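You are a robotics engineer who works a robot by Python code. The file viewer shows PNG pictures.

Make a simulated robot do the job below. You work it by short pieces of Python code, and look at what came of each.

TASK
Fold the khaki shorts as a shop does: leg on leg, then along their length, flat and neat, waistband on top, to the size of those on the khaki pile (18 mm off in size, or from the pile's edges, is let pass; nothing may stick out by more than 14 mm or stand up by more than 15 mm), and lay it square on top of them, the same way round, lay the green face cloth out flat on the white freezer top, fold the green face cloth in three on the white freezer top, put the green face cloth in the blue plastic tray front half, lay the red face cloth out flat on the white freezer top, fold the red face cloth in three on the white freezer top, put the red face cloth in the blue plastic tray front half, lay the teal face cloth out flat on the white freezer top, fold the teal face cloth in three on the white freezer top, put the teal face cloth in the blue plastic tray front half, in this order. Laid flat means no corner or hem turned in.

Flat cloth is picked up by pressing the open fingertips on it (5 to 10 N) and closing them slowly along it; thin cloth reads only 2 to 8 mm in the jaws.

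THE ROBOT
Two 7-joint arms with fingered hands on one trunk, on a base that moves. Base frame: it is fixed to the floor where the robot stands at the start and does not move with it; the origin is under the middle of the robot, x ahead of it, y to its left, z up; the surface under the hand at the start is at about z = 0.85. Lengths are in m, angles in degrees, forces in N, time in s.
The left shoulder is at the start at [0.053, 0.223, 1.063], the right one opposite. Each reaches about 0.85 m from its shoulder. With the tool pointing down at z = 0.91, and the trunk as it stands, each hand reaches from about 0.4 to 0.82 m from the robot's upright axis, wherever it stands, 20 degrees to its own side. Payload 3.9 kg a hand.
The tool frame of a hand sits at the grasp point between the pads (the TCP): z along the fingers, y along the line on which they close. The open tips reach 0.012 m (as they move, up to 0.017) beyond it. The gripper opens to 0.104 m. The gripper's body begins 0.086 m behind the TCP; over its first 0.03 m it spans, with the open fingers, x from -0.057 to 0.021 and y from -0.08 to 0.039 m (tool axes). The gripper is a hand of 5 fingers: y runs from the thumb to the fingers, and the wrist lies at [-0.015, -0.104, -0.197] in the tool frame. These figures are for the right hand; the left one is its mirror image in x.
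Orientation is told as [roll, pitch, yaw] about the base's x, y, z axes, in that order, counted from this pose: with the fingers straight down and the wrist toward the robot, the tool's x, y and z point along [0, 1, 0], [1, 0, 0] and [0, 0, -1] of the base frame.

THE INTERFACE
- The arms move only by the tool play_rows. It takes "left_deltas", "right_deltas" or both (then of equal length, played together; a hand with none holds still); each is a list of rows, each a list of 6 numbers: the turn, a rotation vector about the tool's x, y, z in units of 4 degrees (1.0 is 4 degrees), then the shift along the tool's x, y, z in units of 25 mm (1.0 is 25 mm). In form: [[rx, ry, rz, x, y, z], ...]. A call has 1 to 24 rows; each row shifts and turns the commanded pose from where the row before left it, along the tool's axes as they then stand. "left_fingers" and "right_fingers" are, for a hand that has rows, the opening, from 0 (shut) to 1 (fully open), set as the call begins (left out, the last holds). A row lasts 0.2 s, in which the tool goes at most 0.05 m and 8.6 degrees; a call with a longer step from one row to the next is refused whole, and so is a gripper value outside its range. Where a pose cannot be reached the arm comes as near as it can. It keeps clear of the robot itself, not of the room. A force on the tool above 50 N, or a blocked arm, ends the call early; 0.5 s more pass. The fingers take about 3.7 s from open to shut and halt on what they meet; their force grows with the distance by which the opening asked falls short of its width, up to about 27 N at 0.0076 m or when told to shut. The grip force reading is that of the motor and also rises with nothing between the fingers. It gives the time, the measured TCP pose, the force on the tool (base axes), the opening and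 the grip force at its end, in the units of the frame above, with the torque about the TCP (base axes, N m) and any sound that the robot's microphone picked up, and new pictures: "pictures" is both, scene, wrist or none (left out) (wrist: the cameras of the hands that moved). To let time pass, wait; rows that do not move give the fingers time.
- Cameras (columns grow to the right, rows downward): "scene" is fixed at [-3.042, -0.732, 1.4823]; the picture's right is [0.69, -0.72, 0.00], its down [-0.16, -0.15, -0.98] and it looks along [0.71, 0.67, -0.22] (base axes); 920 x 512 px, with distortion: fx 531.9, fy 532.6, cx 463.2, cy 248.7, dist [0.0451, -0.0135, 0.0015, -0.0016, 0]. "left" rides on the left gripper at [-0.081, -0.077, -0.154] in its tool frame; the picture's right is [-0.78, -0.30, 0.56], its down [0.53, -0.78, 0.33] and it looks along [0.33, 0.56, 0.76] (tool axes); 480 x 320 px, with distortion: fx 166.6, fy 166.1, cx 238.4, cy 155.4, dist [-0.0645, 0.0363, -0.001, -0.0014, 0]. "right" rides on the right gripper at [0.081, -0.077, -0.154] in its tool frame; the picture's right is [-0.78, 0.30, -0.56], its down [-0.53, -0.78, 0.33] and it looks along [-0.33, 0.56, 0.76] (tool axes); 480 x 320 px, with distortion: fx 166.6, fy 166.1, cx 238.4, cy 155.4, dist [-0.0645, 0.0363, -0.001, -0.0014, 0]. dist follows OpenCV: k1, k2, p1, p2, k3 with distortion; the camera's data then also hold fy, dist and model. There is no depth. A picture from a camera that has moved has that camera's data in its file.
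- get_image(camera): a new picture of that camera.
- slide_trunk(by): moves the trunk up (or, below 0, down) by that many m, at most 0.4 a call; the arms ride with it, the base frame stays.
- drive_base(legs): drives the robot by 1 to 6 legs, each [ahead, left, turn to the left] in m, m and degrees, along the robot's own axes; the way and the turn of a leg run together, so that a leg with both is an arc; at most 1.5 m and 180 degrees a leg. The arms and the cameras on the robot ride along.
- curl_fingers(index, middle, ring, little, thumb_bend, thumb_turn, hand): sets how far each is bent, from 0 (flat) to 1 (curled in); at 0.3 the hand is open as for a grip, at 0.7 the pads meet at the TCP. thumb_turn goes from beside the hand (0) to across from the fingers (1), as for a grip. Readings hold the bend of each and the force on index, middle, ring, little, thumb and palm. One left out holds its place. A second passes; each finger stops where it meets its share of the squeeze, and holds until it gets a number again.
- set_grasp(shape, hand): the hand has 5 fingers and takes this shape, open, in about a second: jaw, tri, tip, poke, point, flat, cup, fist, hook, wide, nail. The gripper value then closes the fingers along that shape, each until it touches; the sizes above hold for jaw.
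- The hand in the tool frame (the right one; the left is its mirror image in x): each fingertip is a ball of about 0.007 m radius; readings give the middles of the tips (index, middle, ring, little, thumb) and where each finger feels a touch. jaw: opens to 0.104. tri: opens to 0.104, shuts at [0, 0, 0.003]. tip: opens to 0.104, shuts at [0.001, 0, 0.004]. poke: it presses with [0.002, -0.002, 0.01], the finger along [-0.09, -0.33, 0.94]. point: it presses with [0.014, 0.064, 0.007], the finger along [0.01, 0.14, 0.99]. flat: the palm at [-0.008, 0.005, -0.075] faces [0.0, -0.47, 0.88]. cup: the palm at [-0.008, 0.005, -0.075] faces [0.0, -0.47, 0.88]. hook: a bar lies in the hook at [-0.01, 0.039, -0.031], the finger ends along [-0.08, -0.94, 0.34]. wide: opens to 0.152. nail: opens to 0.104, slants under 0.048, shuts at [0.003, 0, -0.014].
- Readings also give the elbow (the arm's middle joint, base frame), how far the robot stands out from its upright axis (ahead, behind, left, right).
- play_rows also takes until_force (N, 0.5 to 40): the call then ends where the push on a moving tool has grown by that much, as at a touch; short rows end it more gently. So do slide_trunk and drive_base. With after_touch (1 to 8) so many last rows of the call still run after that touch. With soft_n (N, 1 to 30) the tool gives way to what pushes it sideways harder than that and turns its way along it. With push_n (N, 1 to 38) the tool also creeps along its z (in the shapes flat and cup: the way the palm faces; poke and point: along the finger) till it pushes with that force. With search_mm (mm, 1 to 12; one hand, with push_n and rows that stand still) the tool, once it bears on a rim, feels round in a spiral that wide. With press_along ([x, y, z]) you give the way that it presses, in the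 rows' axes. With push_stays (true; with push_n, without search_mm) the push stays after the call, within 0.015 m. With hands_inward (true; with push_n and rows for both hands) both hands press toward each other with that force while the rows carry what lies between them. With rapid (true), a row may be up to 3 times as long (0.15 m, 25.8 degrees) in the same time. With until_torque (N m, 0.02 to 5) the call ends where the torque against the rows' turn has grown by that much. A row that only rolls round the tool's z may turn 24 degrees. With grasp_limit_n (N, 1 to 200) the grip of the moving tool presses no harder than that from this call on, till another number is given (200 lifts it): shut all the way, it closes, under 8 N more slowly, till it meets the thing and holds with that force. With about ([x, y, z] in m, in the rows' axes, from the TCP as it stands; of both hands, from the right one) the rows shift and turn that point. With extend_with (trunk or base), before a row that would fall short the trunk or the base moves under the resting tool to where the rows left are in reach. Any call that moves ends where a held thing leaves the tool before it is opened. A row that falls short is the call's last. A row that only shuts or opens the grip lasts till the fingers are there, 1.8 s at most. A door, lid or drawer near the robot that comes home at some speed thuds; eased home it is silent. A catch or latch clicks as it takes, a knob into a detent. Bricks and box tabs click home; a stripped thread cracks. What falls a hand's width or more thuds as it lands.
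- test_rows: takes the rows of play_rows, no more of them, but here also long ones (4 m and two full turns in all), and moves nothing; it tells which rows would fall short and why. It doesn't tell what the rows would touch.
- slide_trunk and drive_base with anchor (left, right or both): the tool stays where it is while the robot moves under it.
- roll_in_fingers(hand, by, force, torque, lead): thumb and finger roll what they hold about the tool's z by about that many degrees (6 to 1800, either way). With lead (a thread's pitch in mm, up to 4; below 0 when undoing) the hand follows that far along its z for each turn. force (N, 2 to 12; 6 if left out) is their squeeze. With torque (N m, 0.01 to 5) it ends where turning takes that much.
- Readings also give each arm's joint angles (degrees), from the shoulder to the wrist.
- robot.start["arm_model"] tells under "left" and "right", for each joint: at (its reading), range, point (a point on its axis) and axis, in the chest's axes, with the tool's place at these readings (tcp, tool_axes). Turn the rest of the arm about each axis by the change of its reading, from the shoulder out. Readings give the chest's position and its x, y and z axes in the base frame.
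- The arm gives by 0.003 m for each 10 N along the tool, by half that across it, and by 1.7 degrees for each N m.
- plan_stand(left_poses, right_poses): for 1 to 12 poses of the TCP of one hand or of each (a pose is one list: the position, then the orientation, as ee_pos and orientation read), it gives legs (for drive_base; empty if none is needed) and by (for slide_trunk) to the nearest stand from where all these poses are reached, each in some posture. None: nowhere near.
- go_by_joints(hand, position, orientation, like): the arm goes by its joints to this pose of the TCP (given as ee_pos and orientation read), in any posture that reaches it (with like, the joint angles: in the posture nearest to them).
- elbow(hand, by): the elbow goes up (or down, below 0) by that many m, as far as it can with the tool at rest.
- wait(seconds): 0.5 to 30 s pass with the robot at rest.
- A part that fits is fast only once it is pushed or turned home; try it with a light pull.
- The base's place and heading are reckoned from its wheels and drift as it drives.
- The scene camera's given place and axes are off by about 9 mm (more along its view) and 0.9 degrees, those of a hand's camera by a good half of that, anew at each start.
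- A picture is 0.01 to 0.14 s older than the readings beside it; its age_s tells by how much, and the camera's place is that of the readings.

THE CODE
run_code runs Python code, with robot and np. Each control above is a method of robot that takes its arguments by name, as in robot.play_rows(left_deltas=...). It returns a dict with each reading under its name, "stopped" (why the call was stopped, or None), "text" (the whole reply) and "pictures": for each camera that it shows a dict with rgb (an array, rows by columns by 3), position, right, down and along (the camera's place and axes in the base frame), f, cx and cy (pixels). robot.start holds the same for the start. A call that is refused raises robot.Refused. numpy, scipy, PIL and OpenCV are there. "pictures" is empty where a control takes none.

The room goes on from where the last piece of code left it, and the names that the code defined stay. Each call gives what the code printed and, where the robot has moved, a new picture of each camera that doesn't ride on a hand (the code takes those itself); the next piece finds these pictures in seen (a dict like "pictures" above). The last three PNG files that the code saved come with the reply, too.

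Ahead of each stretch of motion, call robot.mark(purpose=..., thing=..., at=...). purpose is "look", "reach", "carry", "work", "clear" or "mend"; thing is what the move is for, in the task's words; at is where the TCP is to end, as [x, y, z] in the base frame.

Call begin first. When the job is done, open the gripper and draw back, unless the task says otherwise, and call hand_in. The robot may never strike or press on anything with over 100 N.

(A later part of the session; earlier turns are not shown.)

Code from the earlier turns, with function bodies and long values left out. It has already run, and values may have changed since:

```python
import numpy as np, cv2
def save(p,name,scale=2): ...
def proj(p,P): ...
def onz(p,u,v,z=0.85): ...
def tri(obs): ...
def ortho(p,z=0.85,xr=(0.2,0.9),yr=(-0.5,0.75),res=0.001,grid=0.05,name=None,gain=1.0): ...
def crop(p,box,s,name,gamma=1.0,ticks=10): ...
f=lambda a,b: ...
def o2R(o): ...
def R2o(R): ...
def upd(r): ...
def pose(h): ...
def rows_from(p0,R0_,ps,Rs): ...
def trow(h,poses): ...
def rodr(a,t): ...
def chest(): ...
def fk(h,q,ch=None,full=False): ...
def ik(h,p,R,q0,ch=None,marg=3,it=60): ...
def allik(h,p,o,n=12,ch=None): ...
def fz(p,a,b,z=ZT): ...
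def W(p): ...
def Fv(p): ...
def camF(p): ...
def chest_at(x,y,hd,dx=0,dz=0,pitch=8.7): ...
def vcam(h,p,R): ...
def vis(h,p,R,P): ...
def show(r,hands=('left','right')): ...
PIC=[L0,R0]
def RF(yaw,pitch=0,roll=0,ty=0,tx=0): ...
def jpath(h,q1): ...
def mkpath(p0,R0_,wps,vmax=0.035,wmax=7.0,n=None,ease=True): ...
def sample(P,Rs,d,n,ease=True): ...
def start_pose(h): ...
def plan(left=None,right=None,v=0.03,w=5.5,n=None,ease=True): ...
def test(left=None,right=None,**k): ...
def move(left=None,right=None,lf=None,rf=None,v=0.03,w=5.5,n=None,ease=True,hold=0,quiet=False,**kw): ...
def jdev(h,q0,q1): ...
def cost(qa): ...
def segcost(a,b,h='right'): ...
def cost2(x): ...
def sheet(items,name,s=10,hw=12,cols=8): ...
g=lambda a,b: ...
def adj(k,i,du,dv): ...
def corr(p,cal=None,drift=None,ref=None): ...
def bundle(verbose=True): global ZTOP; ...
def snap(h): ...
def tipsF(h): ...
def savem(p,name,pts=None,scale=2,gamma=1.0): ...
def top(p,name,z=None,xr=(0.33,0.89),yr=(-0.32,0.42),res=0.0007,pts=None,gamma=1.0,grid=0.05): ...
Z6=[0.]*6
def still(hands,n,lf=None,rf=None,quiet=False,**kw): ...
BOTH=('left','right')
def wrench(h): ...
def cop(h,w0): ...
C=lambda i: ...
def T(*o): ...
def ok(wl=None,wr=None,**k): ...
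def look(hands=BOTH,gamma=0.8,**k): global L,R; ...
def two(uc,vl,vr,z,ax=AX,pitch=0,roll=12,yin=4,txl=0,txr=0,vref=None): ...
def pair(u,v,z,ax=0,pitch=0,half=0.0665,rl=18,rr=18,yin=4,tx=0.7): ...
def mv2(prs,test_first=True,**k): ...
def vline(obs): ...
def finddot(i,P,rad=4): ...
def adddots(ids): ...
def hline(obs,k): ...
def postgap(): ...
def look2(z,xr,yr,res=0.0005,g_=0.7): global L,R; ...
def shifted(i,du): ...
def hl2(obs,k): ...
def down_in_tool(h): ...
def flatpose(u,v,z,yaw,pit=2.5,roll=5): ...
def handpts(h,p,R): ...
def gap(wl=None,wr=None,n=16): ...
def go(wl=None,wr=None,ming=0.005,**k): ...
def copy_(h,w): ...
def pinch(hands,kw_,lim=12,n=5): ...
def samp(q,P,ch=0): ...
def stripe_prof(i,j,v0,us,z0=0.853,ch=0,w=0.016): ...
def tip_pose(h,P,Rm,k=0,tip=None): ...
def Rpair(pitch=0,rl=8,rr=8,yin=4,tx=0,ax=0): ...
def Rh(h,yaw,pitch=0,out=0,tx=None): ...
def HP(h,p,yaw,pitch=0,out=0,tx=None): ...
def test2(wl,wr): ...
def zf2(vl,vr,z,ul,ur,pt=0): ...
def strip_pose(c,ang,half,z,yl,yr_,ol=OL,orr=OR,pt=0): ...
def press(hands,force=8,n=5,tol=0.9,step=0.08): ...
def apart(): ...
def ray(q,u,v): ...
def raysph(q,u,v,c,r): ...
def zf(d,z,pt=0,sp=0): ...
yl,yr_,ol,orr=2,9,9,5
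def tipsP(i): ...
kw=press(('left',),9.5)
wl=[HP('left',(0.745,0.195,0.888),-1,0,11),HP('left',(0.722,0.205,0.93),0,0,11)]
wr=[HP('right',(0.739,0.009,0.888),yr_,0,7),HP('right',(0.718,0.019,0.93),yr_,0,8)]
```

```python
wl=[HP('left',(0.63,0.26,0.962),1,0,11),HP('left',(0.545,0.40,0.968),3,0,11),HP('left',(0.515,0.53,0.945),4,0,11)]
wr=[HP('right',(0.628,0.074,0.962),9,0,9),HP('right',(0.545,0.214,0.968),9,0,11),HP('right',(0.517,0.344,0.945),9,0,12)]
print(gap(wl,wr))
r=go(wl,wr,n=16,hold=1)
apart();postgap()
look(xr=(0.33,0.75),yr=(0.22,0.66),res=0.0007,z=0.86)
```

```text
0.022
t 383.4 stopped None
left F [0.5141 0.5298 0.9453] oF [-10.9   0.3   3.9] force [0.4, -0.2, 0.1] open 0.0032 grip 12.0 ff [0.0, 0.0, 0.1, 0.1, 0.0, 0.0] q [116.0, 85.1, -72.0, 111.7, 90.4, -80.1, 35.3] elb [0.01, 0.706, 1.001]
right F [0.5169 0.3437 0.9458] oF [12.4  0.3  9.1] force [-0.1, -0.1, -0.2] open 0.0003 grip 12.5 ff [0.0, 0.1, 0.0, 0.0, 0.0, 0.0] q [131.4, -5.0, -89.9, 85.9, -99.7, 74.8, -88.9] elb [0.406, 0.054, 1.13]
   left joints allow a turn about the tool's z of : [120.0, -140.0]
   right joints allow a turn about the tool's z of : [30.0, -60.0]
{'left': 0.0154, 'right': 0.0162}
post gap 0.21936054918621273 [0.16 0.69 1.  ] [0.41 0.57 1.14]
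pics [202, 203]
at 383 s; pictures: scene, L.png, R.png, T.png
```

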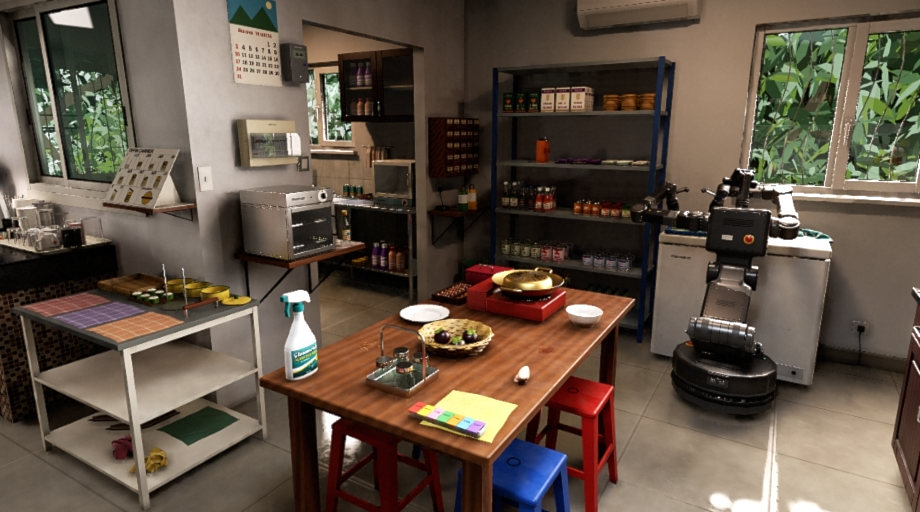

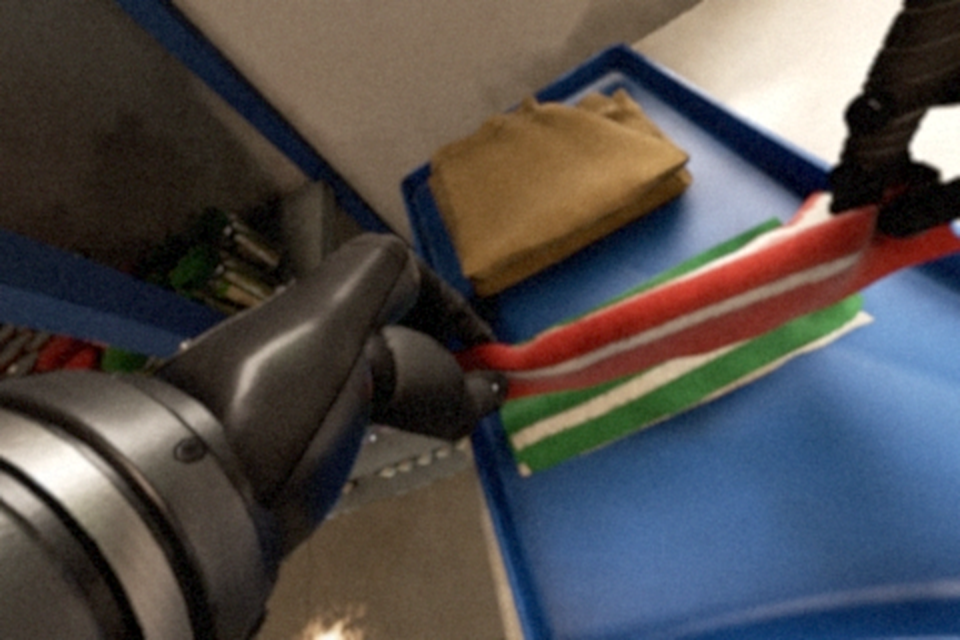

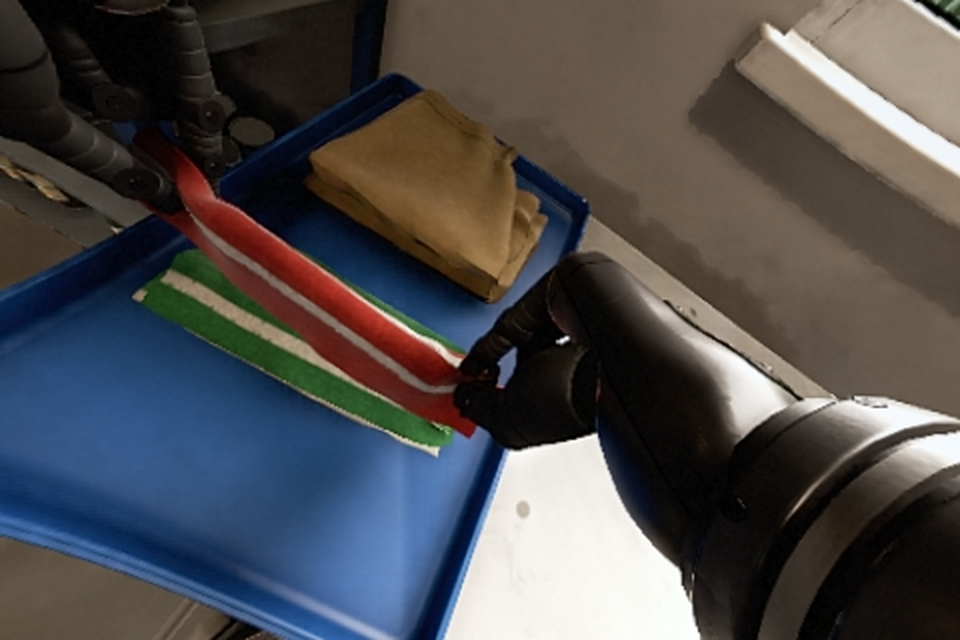

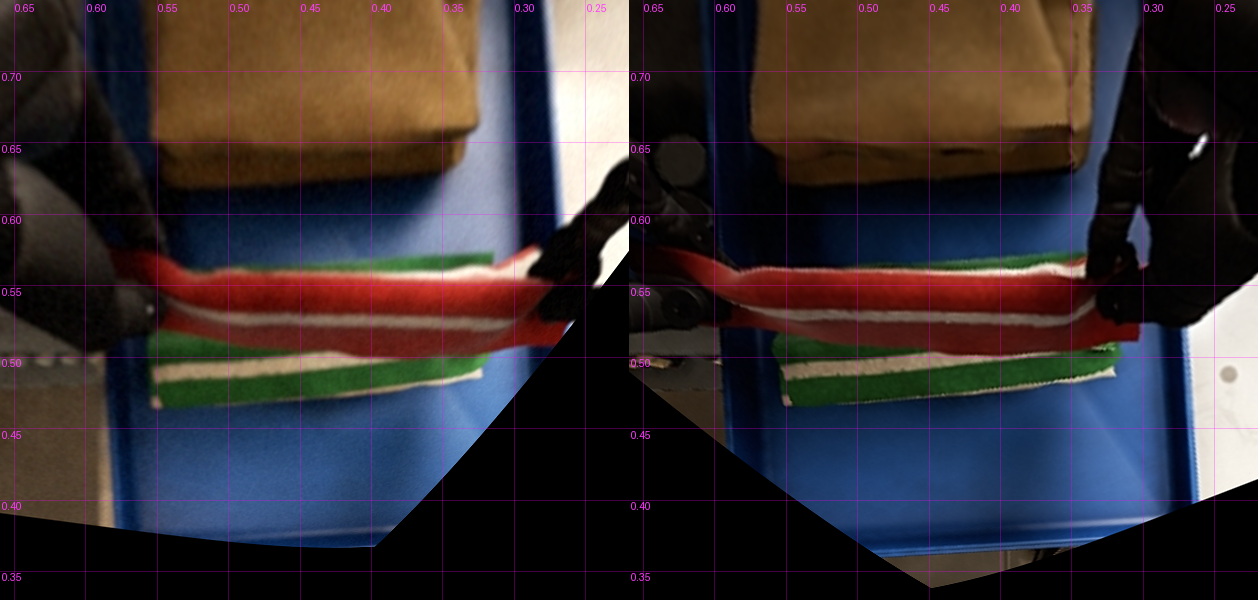

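```python
wl=[HP('left',(0.513,0.525,0.912),4,0,11),HP('left',(0.524,0.524,0.892),4,0,10),HP('left',(0.515,0.524,0.877),4,0,10)]
wr=[HP('right',(0.525,0.339,0.912),9,0,11),HP('right',(0.536,0.338,0.892),9,0,10),HP('right',(0.527,0.338,0.877),9,0,9)]
print(gap(wl,wr))
r=go(wl,wr,n=9,hold=1)
apart();postgap()
look(xr=(0.38,0.68),yr=(0.26,0.62),res=0.0006,z=0.865)
```

```text
0.016
t 385.6 stopped None
left F [0.5151 0.5244 0.877 ] oF [-10.3   0.1   3.9] force [0.6, -0.2, 0.9] open 0.0032 grip 12.1 ff [0.0, 0.0, 0.1, 0.0, 0.1, 0.0] q [108.1, 89.0, -76.8, 117.3, 84.6, -68.6, 37.4] elb [-0.01, 0.704, 0.992]
right F [0.5273 0.3381 0.8776] oF [8.9 0.2 9.1] force [0.1, 0.3, 0.7] open 0.0003 grip 11.7 ff [0.0, 0.0, 0.1, 0.0, 0.1, 0.2] q [123.6, -6.1, -93.4, 87.6, -108.2, 75.3, -87.2] elb [0.421, 0.063, 1.089]
   left joints allow a turn about the tool's z of : [180.0, -150.0]
   right joints allow a turn about the tool's z of : [30.0, -60.0]
{'left': 0.0154, 'right': 0.0162}
post gap 0.222903608016896 [0.14 0.69 0.99] [0.41 0.56 1.07]
pics [204, 205]
at 386 s; pictures: scene, L.png, R.png, T.png
```

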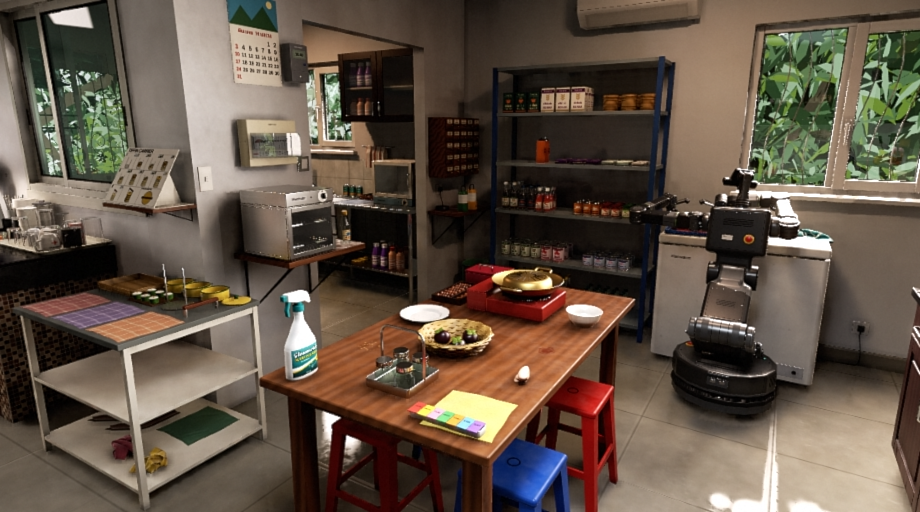

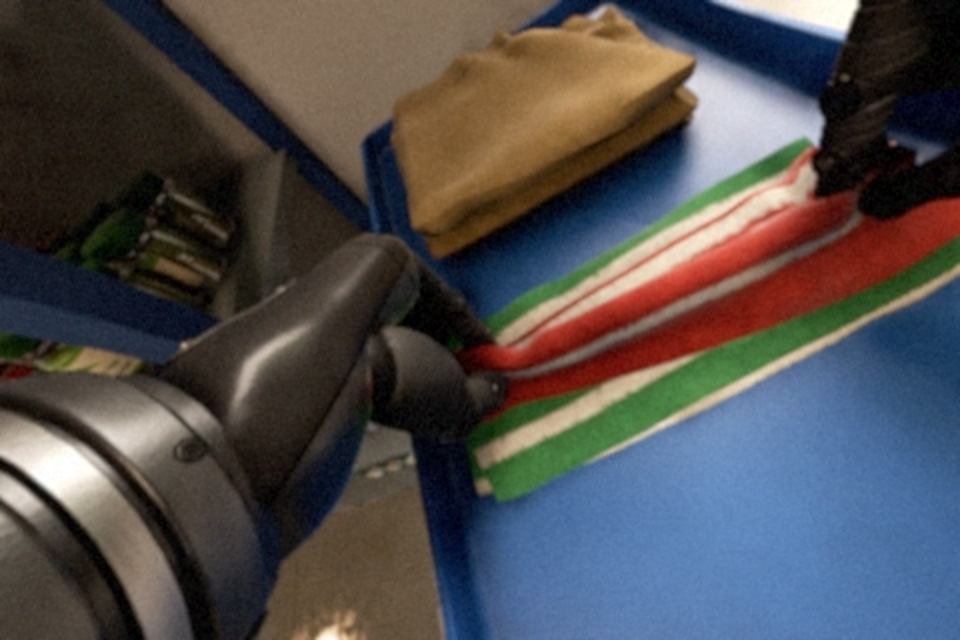

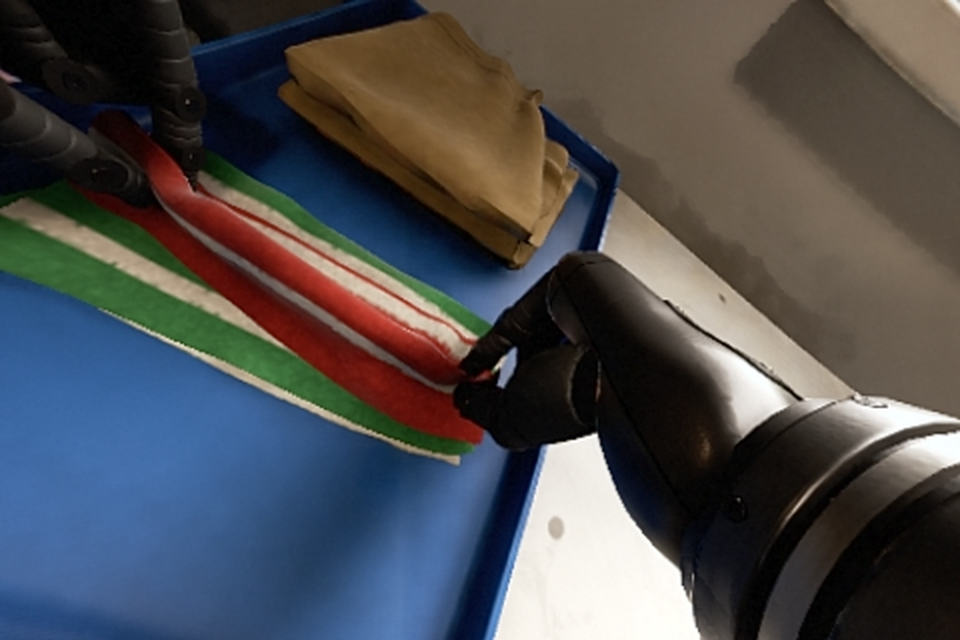

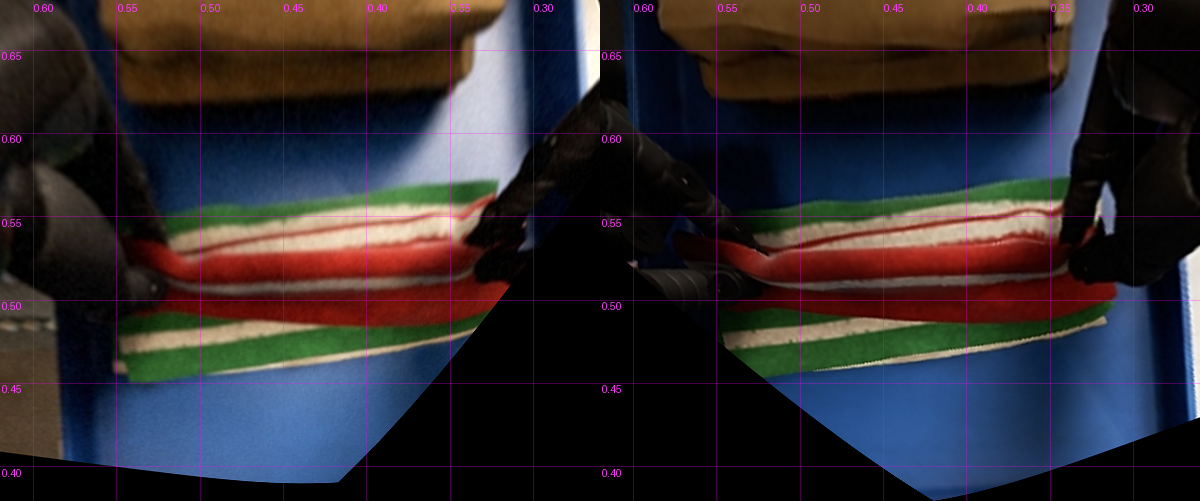

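```python
robot.mark(purpose='work',thing='red face cloth',at=W((0.515,0.524,0.871)).tolist())
w0={h:wrench(h) for h in BOTH}
r=still(BOTH,3,quiet=True,push_n=3.5)
print({h:(np.round(copy_(h,w0[h]),1).tolist(),np.round(tipsF(h)[[0,4],2],4).tolist()) for h in BOTH})
r=still(BOTH,10,lf=0.52,rf=0.45,push_n=3.5)
print({h:(np.round(copy_(h,w0[h]),1).tolist(),np.round(tipsF(h)[[0,4]],4).tolist()) for h in BOTH})
look(xr=(0.38,0.68),yr=(0.26,0.62),res=0.0006,z=0.868)
```

```text
{'left': ([0.0, 0.2], [0.8715, 0.8733]), 'right': ([0.0, 0.0], [0.8697, 0.8703])}
t 390.1 stopped None
left F [0.5153 0.5219 0.8669] oF [-10.3   0.3   3.9] force [-0.4, 0.3, 3.5] open 0.0547 grip 0.1 ff [0.0, 0.0, 0.1, 0.0, 0.0, 0.0] q [106.8, 89.1, -77.5, 117.8, 83.6, -67.1, 38.0] elb [-0.01, 0.704, 0.992]
right F [0.5272 0.3396 0.868 ] oF [9.  0.3 9.1] force [0.4, -0.4, 5.4] open 0.0458 grip 0.1 ff [0.1, 0.0, 0.0, 0.1, 0.1, 0.0] q [122.7, -6.5, -94.2, 87.5, -109.1, 74.7, -86.6] elb [0.422, 0.066, 1.084]
   left_mean force : [0.3, 0.15, 1.45]
   right_mean force : [0.11, -0.3, 2.09]
   left joints allow a turn about the tool's z of : [190.0, -150.0]
   right joints allow a turn about the tool's z of : [30.0, -60.0]
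{'left': ([-42.3, 2.7], [[0.549, 0.5243, 0.8627], [0.4797, 0.5189, 0.8635]]), 'right': ([-28.3, 4.8], [[0.5584, 0.3455, 0.8638], [0.4964, 0.3353, 0.8644]])}
pics [206, 207]
at 391 s; pictures: scene, L.png, R.png, T.png
```

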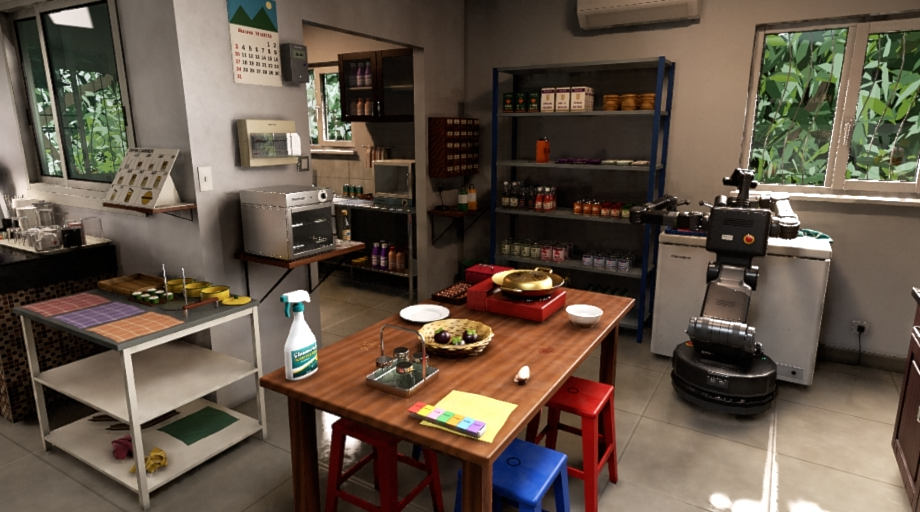

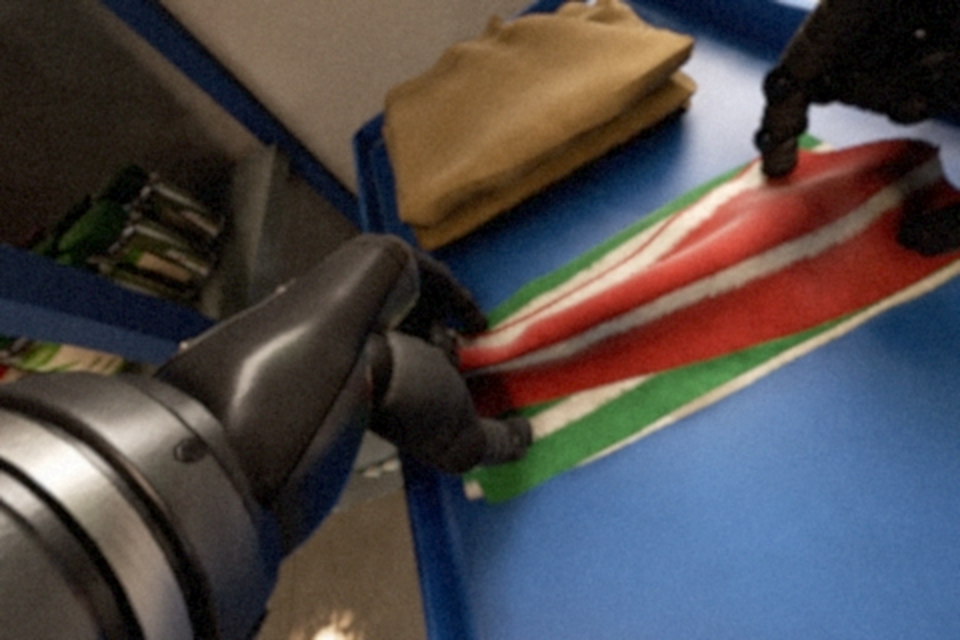

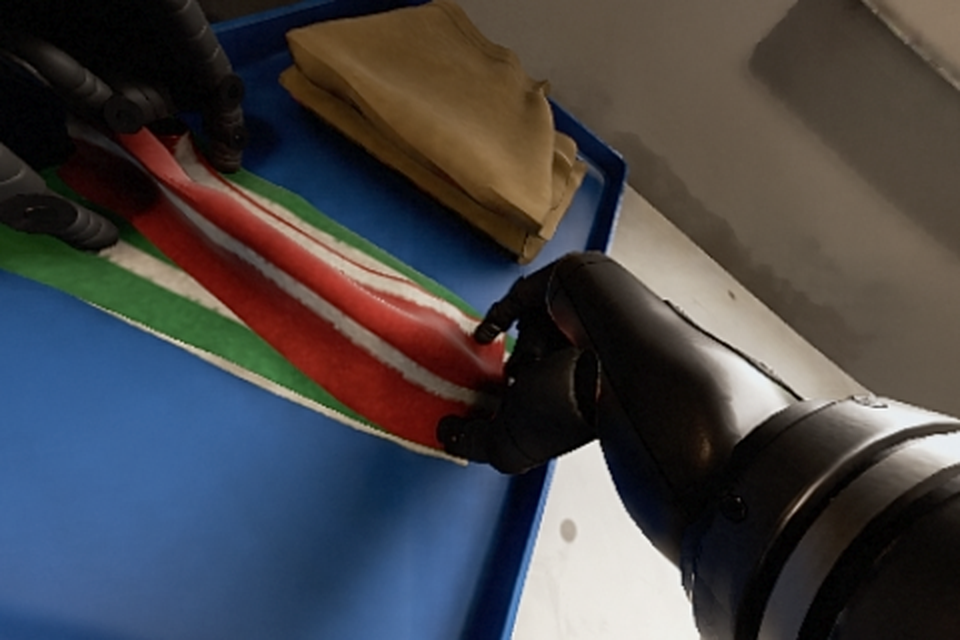

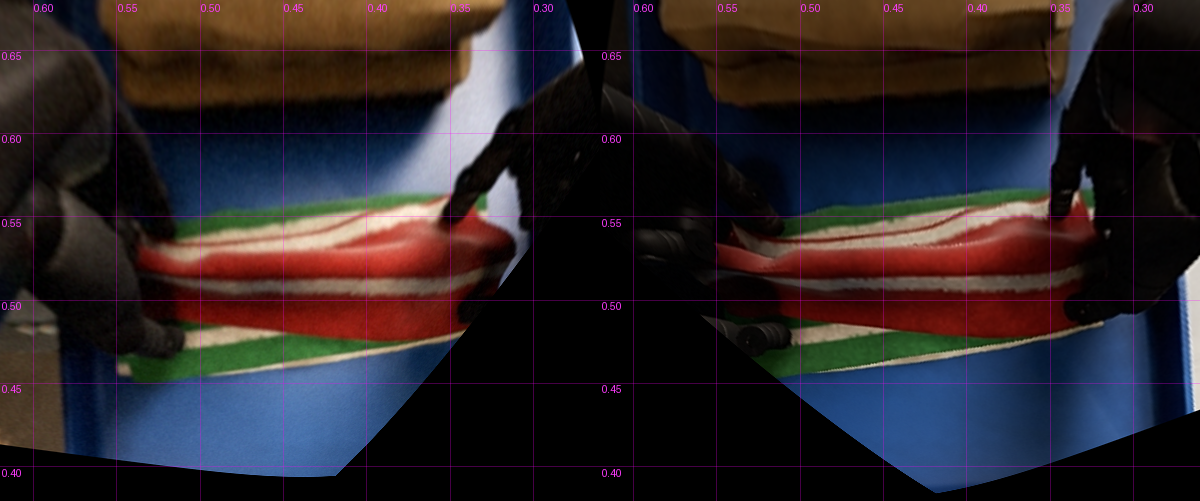

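```python
crop(PIC[207],(10,40,170,170),6,'a.png',0.5)
crop(PIC[206],(330,50,480,180),6,'b.png',0.55)
crop(PIC[205],(10,40,170,170),6,'c.png',0.5)
```

```text
at 391 s; pictures: a.png, b.png, c.png
```

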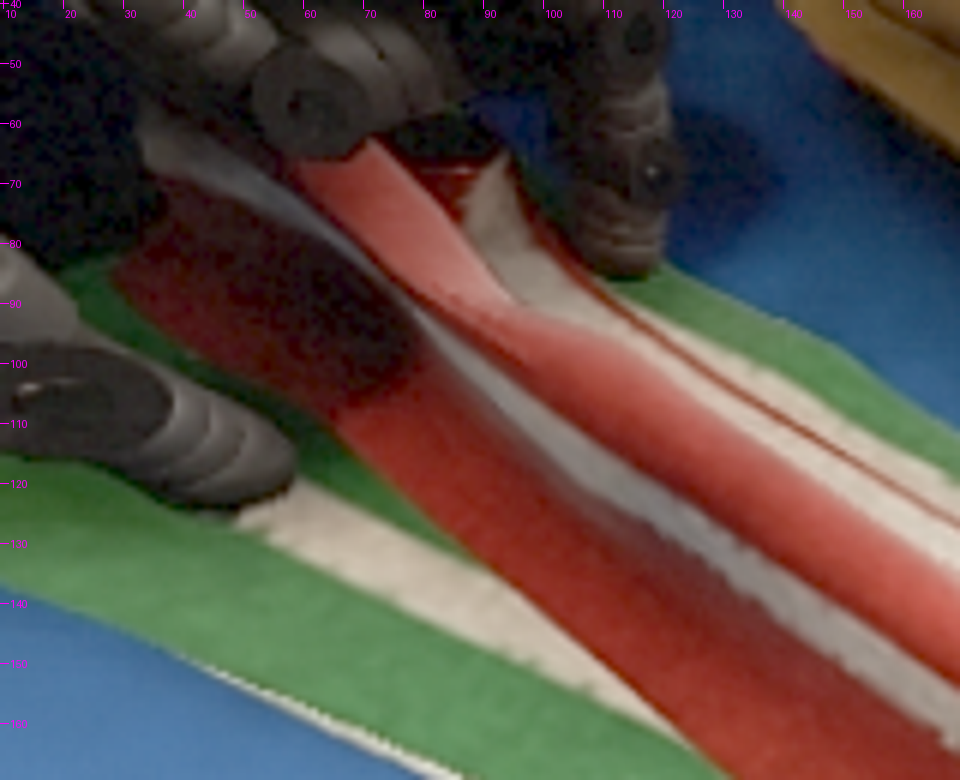

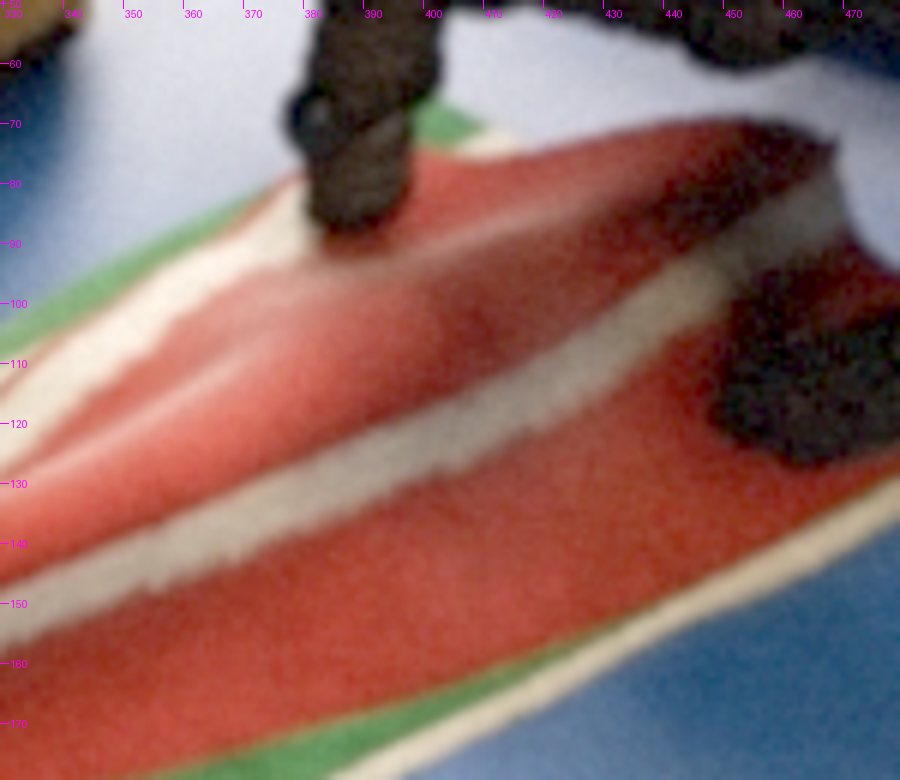

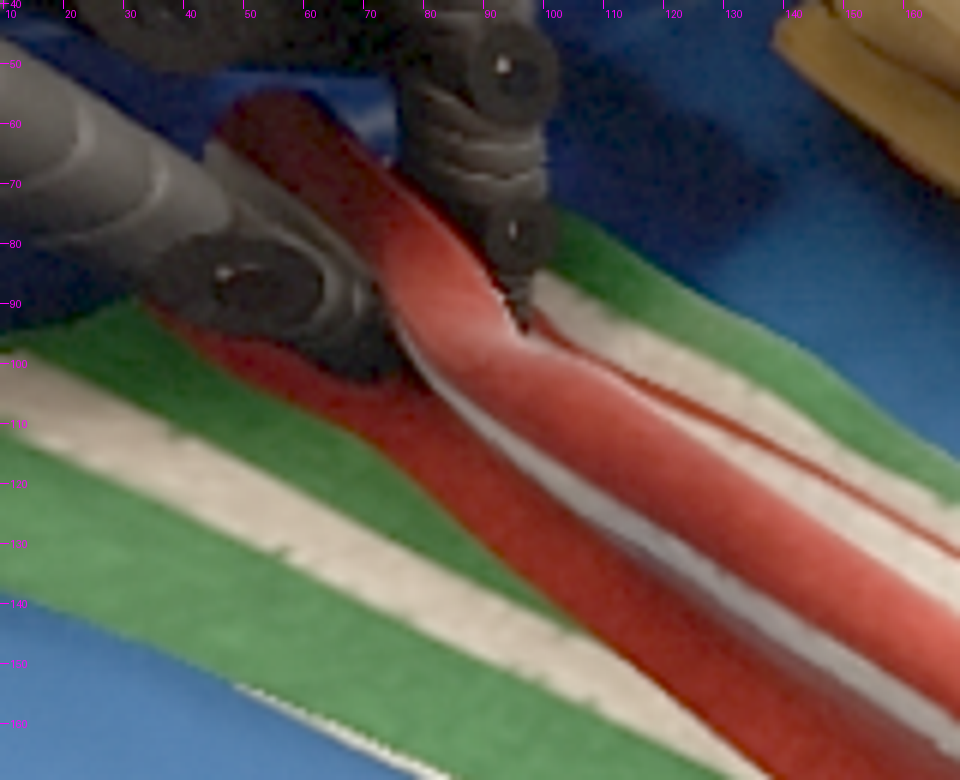

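```python
robot.mark(purpose='mend',thing='red face cloth',at=W((0.514,0.519,0.869)).tolist())
r=go([HP('left',(0.515,0.521,0.888),4,0,10)],[HP('right',(0.527,0.339,0.888),8,0,10)],n=3,quiet=True)
r=go([HP('left',(0.514,0.520,0.892),3,0,10)],[HP('right',(0.526,0.338,0.892),7,0,10)],n=4,hold=2,lf=0.185,rf=0.24,quiet=True)
r=go([HP('left',(0.514,0.520,0.873),3,0,10)],[HP('right',(0.526,0.338,0.873),7,0,10)],n=3,hold=1,quiet=True)
kw=press(BOTH,4.5,n=6)
print({h:np.round(tipsF(h)[[0,4]],4).tolist() for h in BOTH})
look(xr=(0.38,0.68),yr=(0.26,0.62),res=0.0006,z=0.868)
```

```text
{'left': ([9.6, 5.9], 17.0, 0.8686), 'right': ([-26.2, 4.1], 20.0, 0.8692)}
{'left': ([0.9, 2.8], 17.1, 0.8685), 'right': ([-25.1, 5.2], 20.1, 0.8691)}
{'left': [[0.531, 0.5195, 0.8642], [0.497, 0.5178, 0.8653]], 'right': [[0.5453, 0.3429, 0.8649], [0.5056, 0.3376, 0.8669]]}
pics [208, 209]
at 397 s; pictures: scene, L.png, R.png, T.png
```

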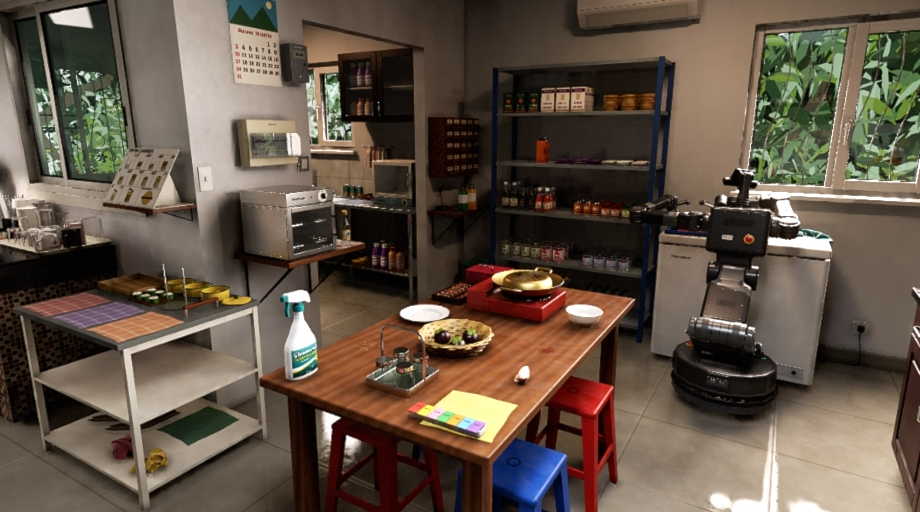

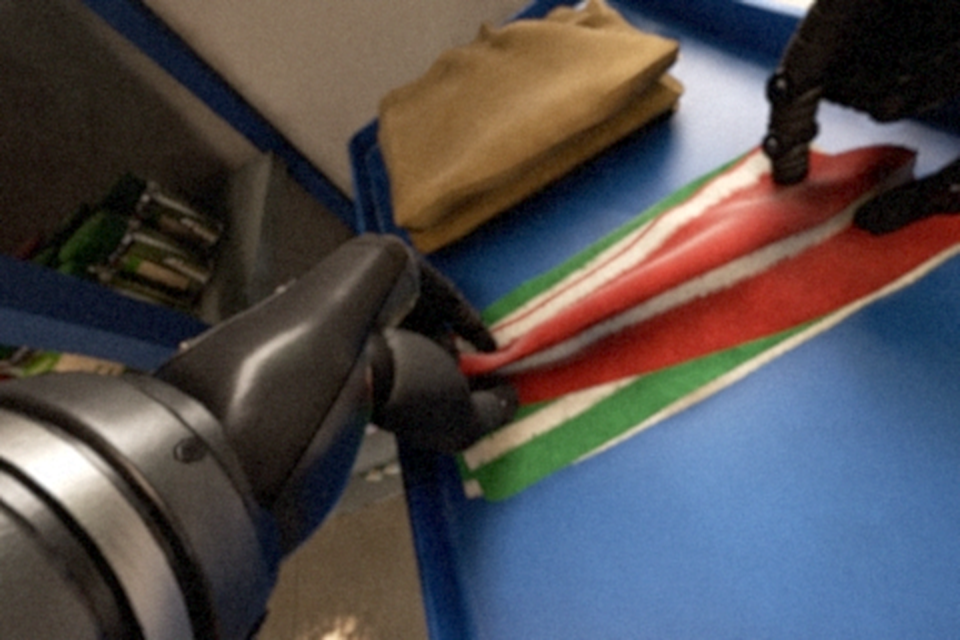

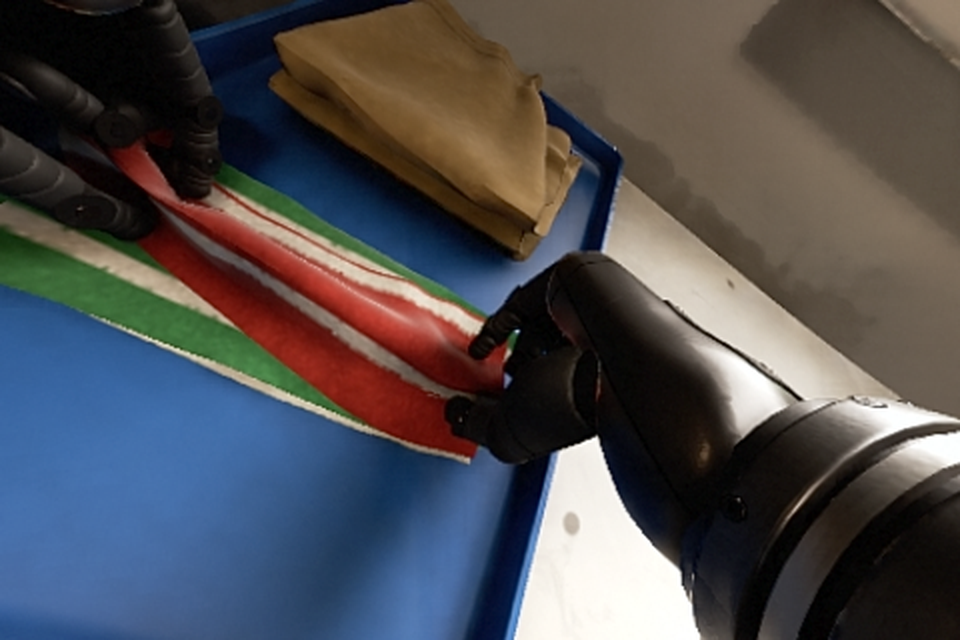

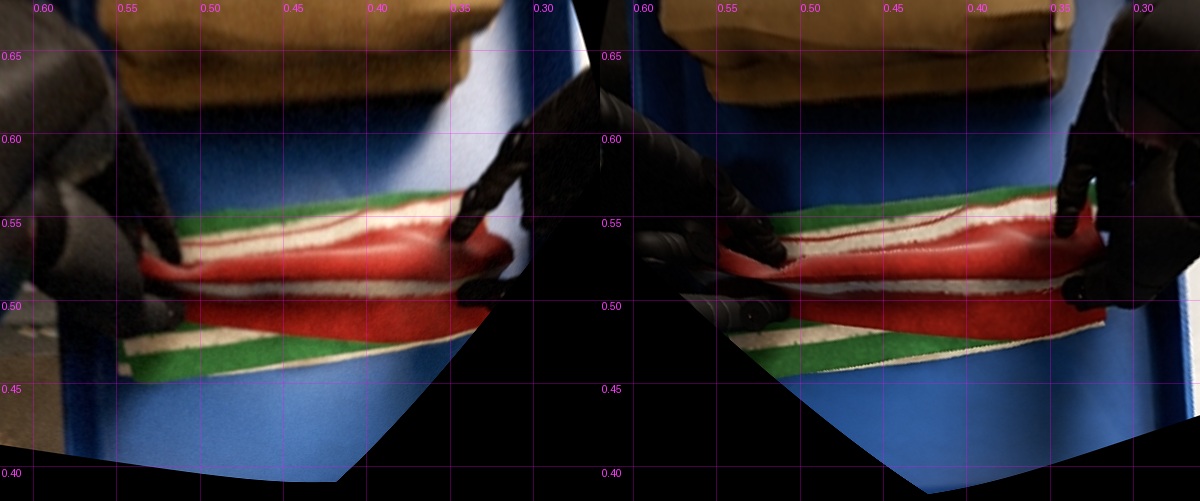

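```python
r=upd(robot.play_rows(left_deltas=[Z6]*3,right_deltas=[[0.25,0,0,0,0,0],[0.2,0,0,0,0,0],Z6],push_n=4.5))
print({h:(np.round(copy_(h,w0[h]),1).tolist(),np.round(tipsF(h)[[0,4],2],4).tolist()) for h in BOTH})
r=still(BOTH,8,lf=0.56,rf=0.44,push_n=4.5,quiet=True)
print({h:(np.round(copy_(h,w0[h]),1).tolist(),np.round(tipsF(h)[[0,4]],4).tolist()) for h in BOTH})
look(xr=(0.38,0.68),yr=(0.26,0.62),res=0.0006,z=0.868)
```

```text
{'left': ([16.2, 2.9], [0.8643, 0.8648]), 'right': ([-6.3, 3.6], [0.8644, 0.8669])}
{'left': ([-28.9, 2.7], [[0.539, 0.5193, 0.8625], [0.4946, 0.5164, 0.8651]]), 'right': ([24.1, 4.3], [[0.5437, 0.3437, 0.8636], [0.5077, 0.3382, 0.8647]])}
pics [210, 211]
at 402 s; pictures: scene, L.png, R.png, T.png
```

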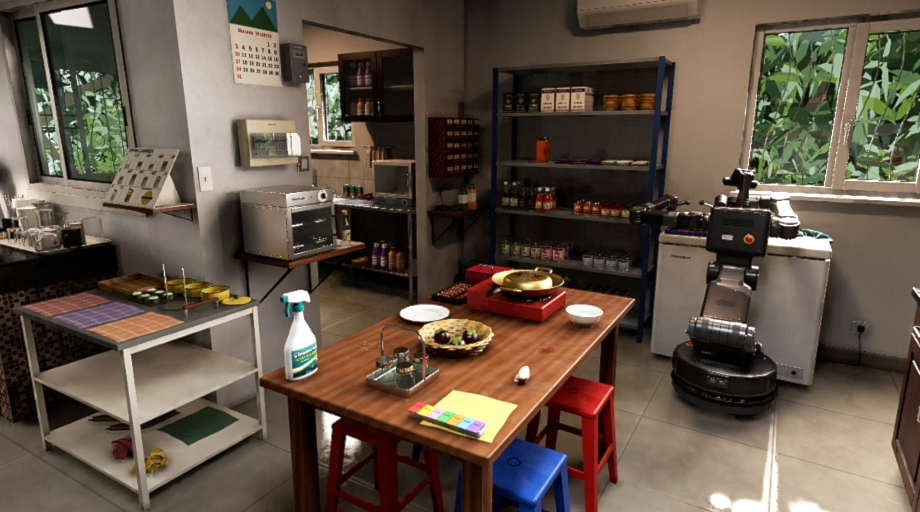

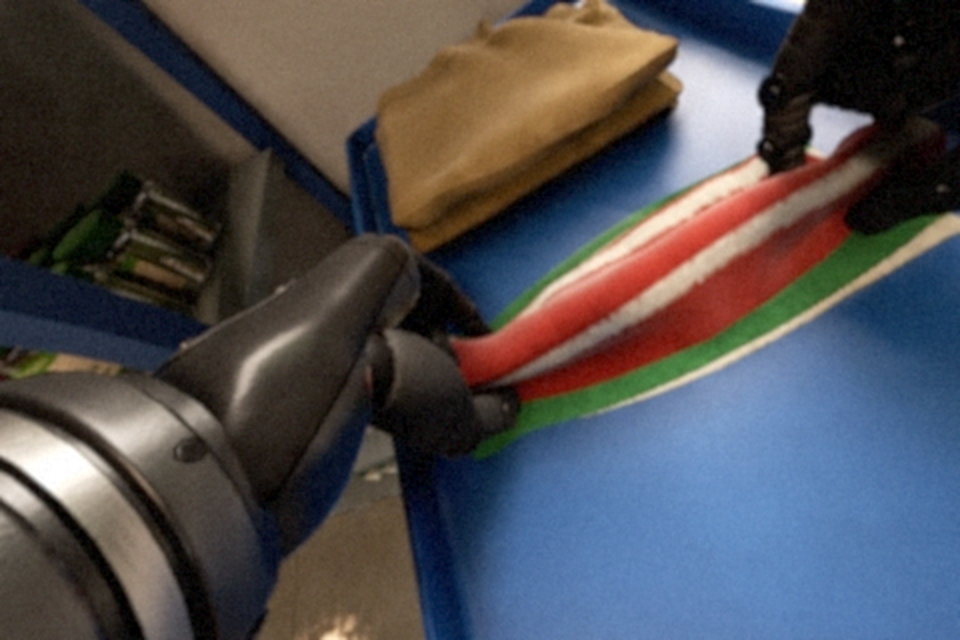

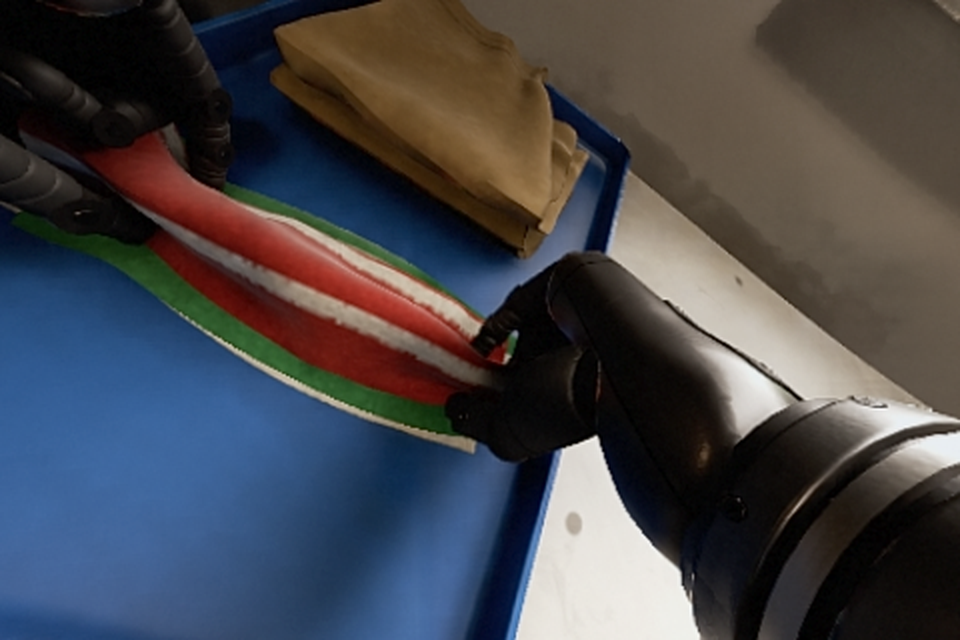

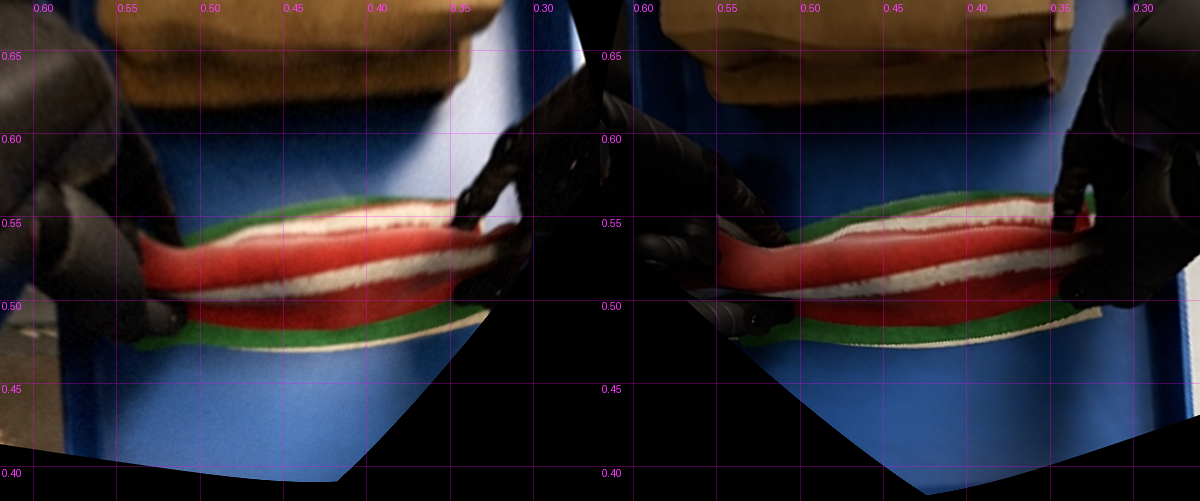

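```python
r=robot.get_image(camera='right');print([k for k in r][:8]);print(r['text'][:900])
crop(PIC[211],(0,40,170,180),6,'a.png',0.5)
crop(PIC[210],(330,40,480,180),6,'b.png',0.55)
crop(PIC[210],(200,120,340,240),7,'c.png',0.55)
```

```text
['stopped', 'text', 'taken', 'pictures']
taken
at 402 s; pictures: a.png, b.png, c.png
```

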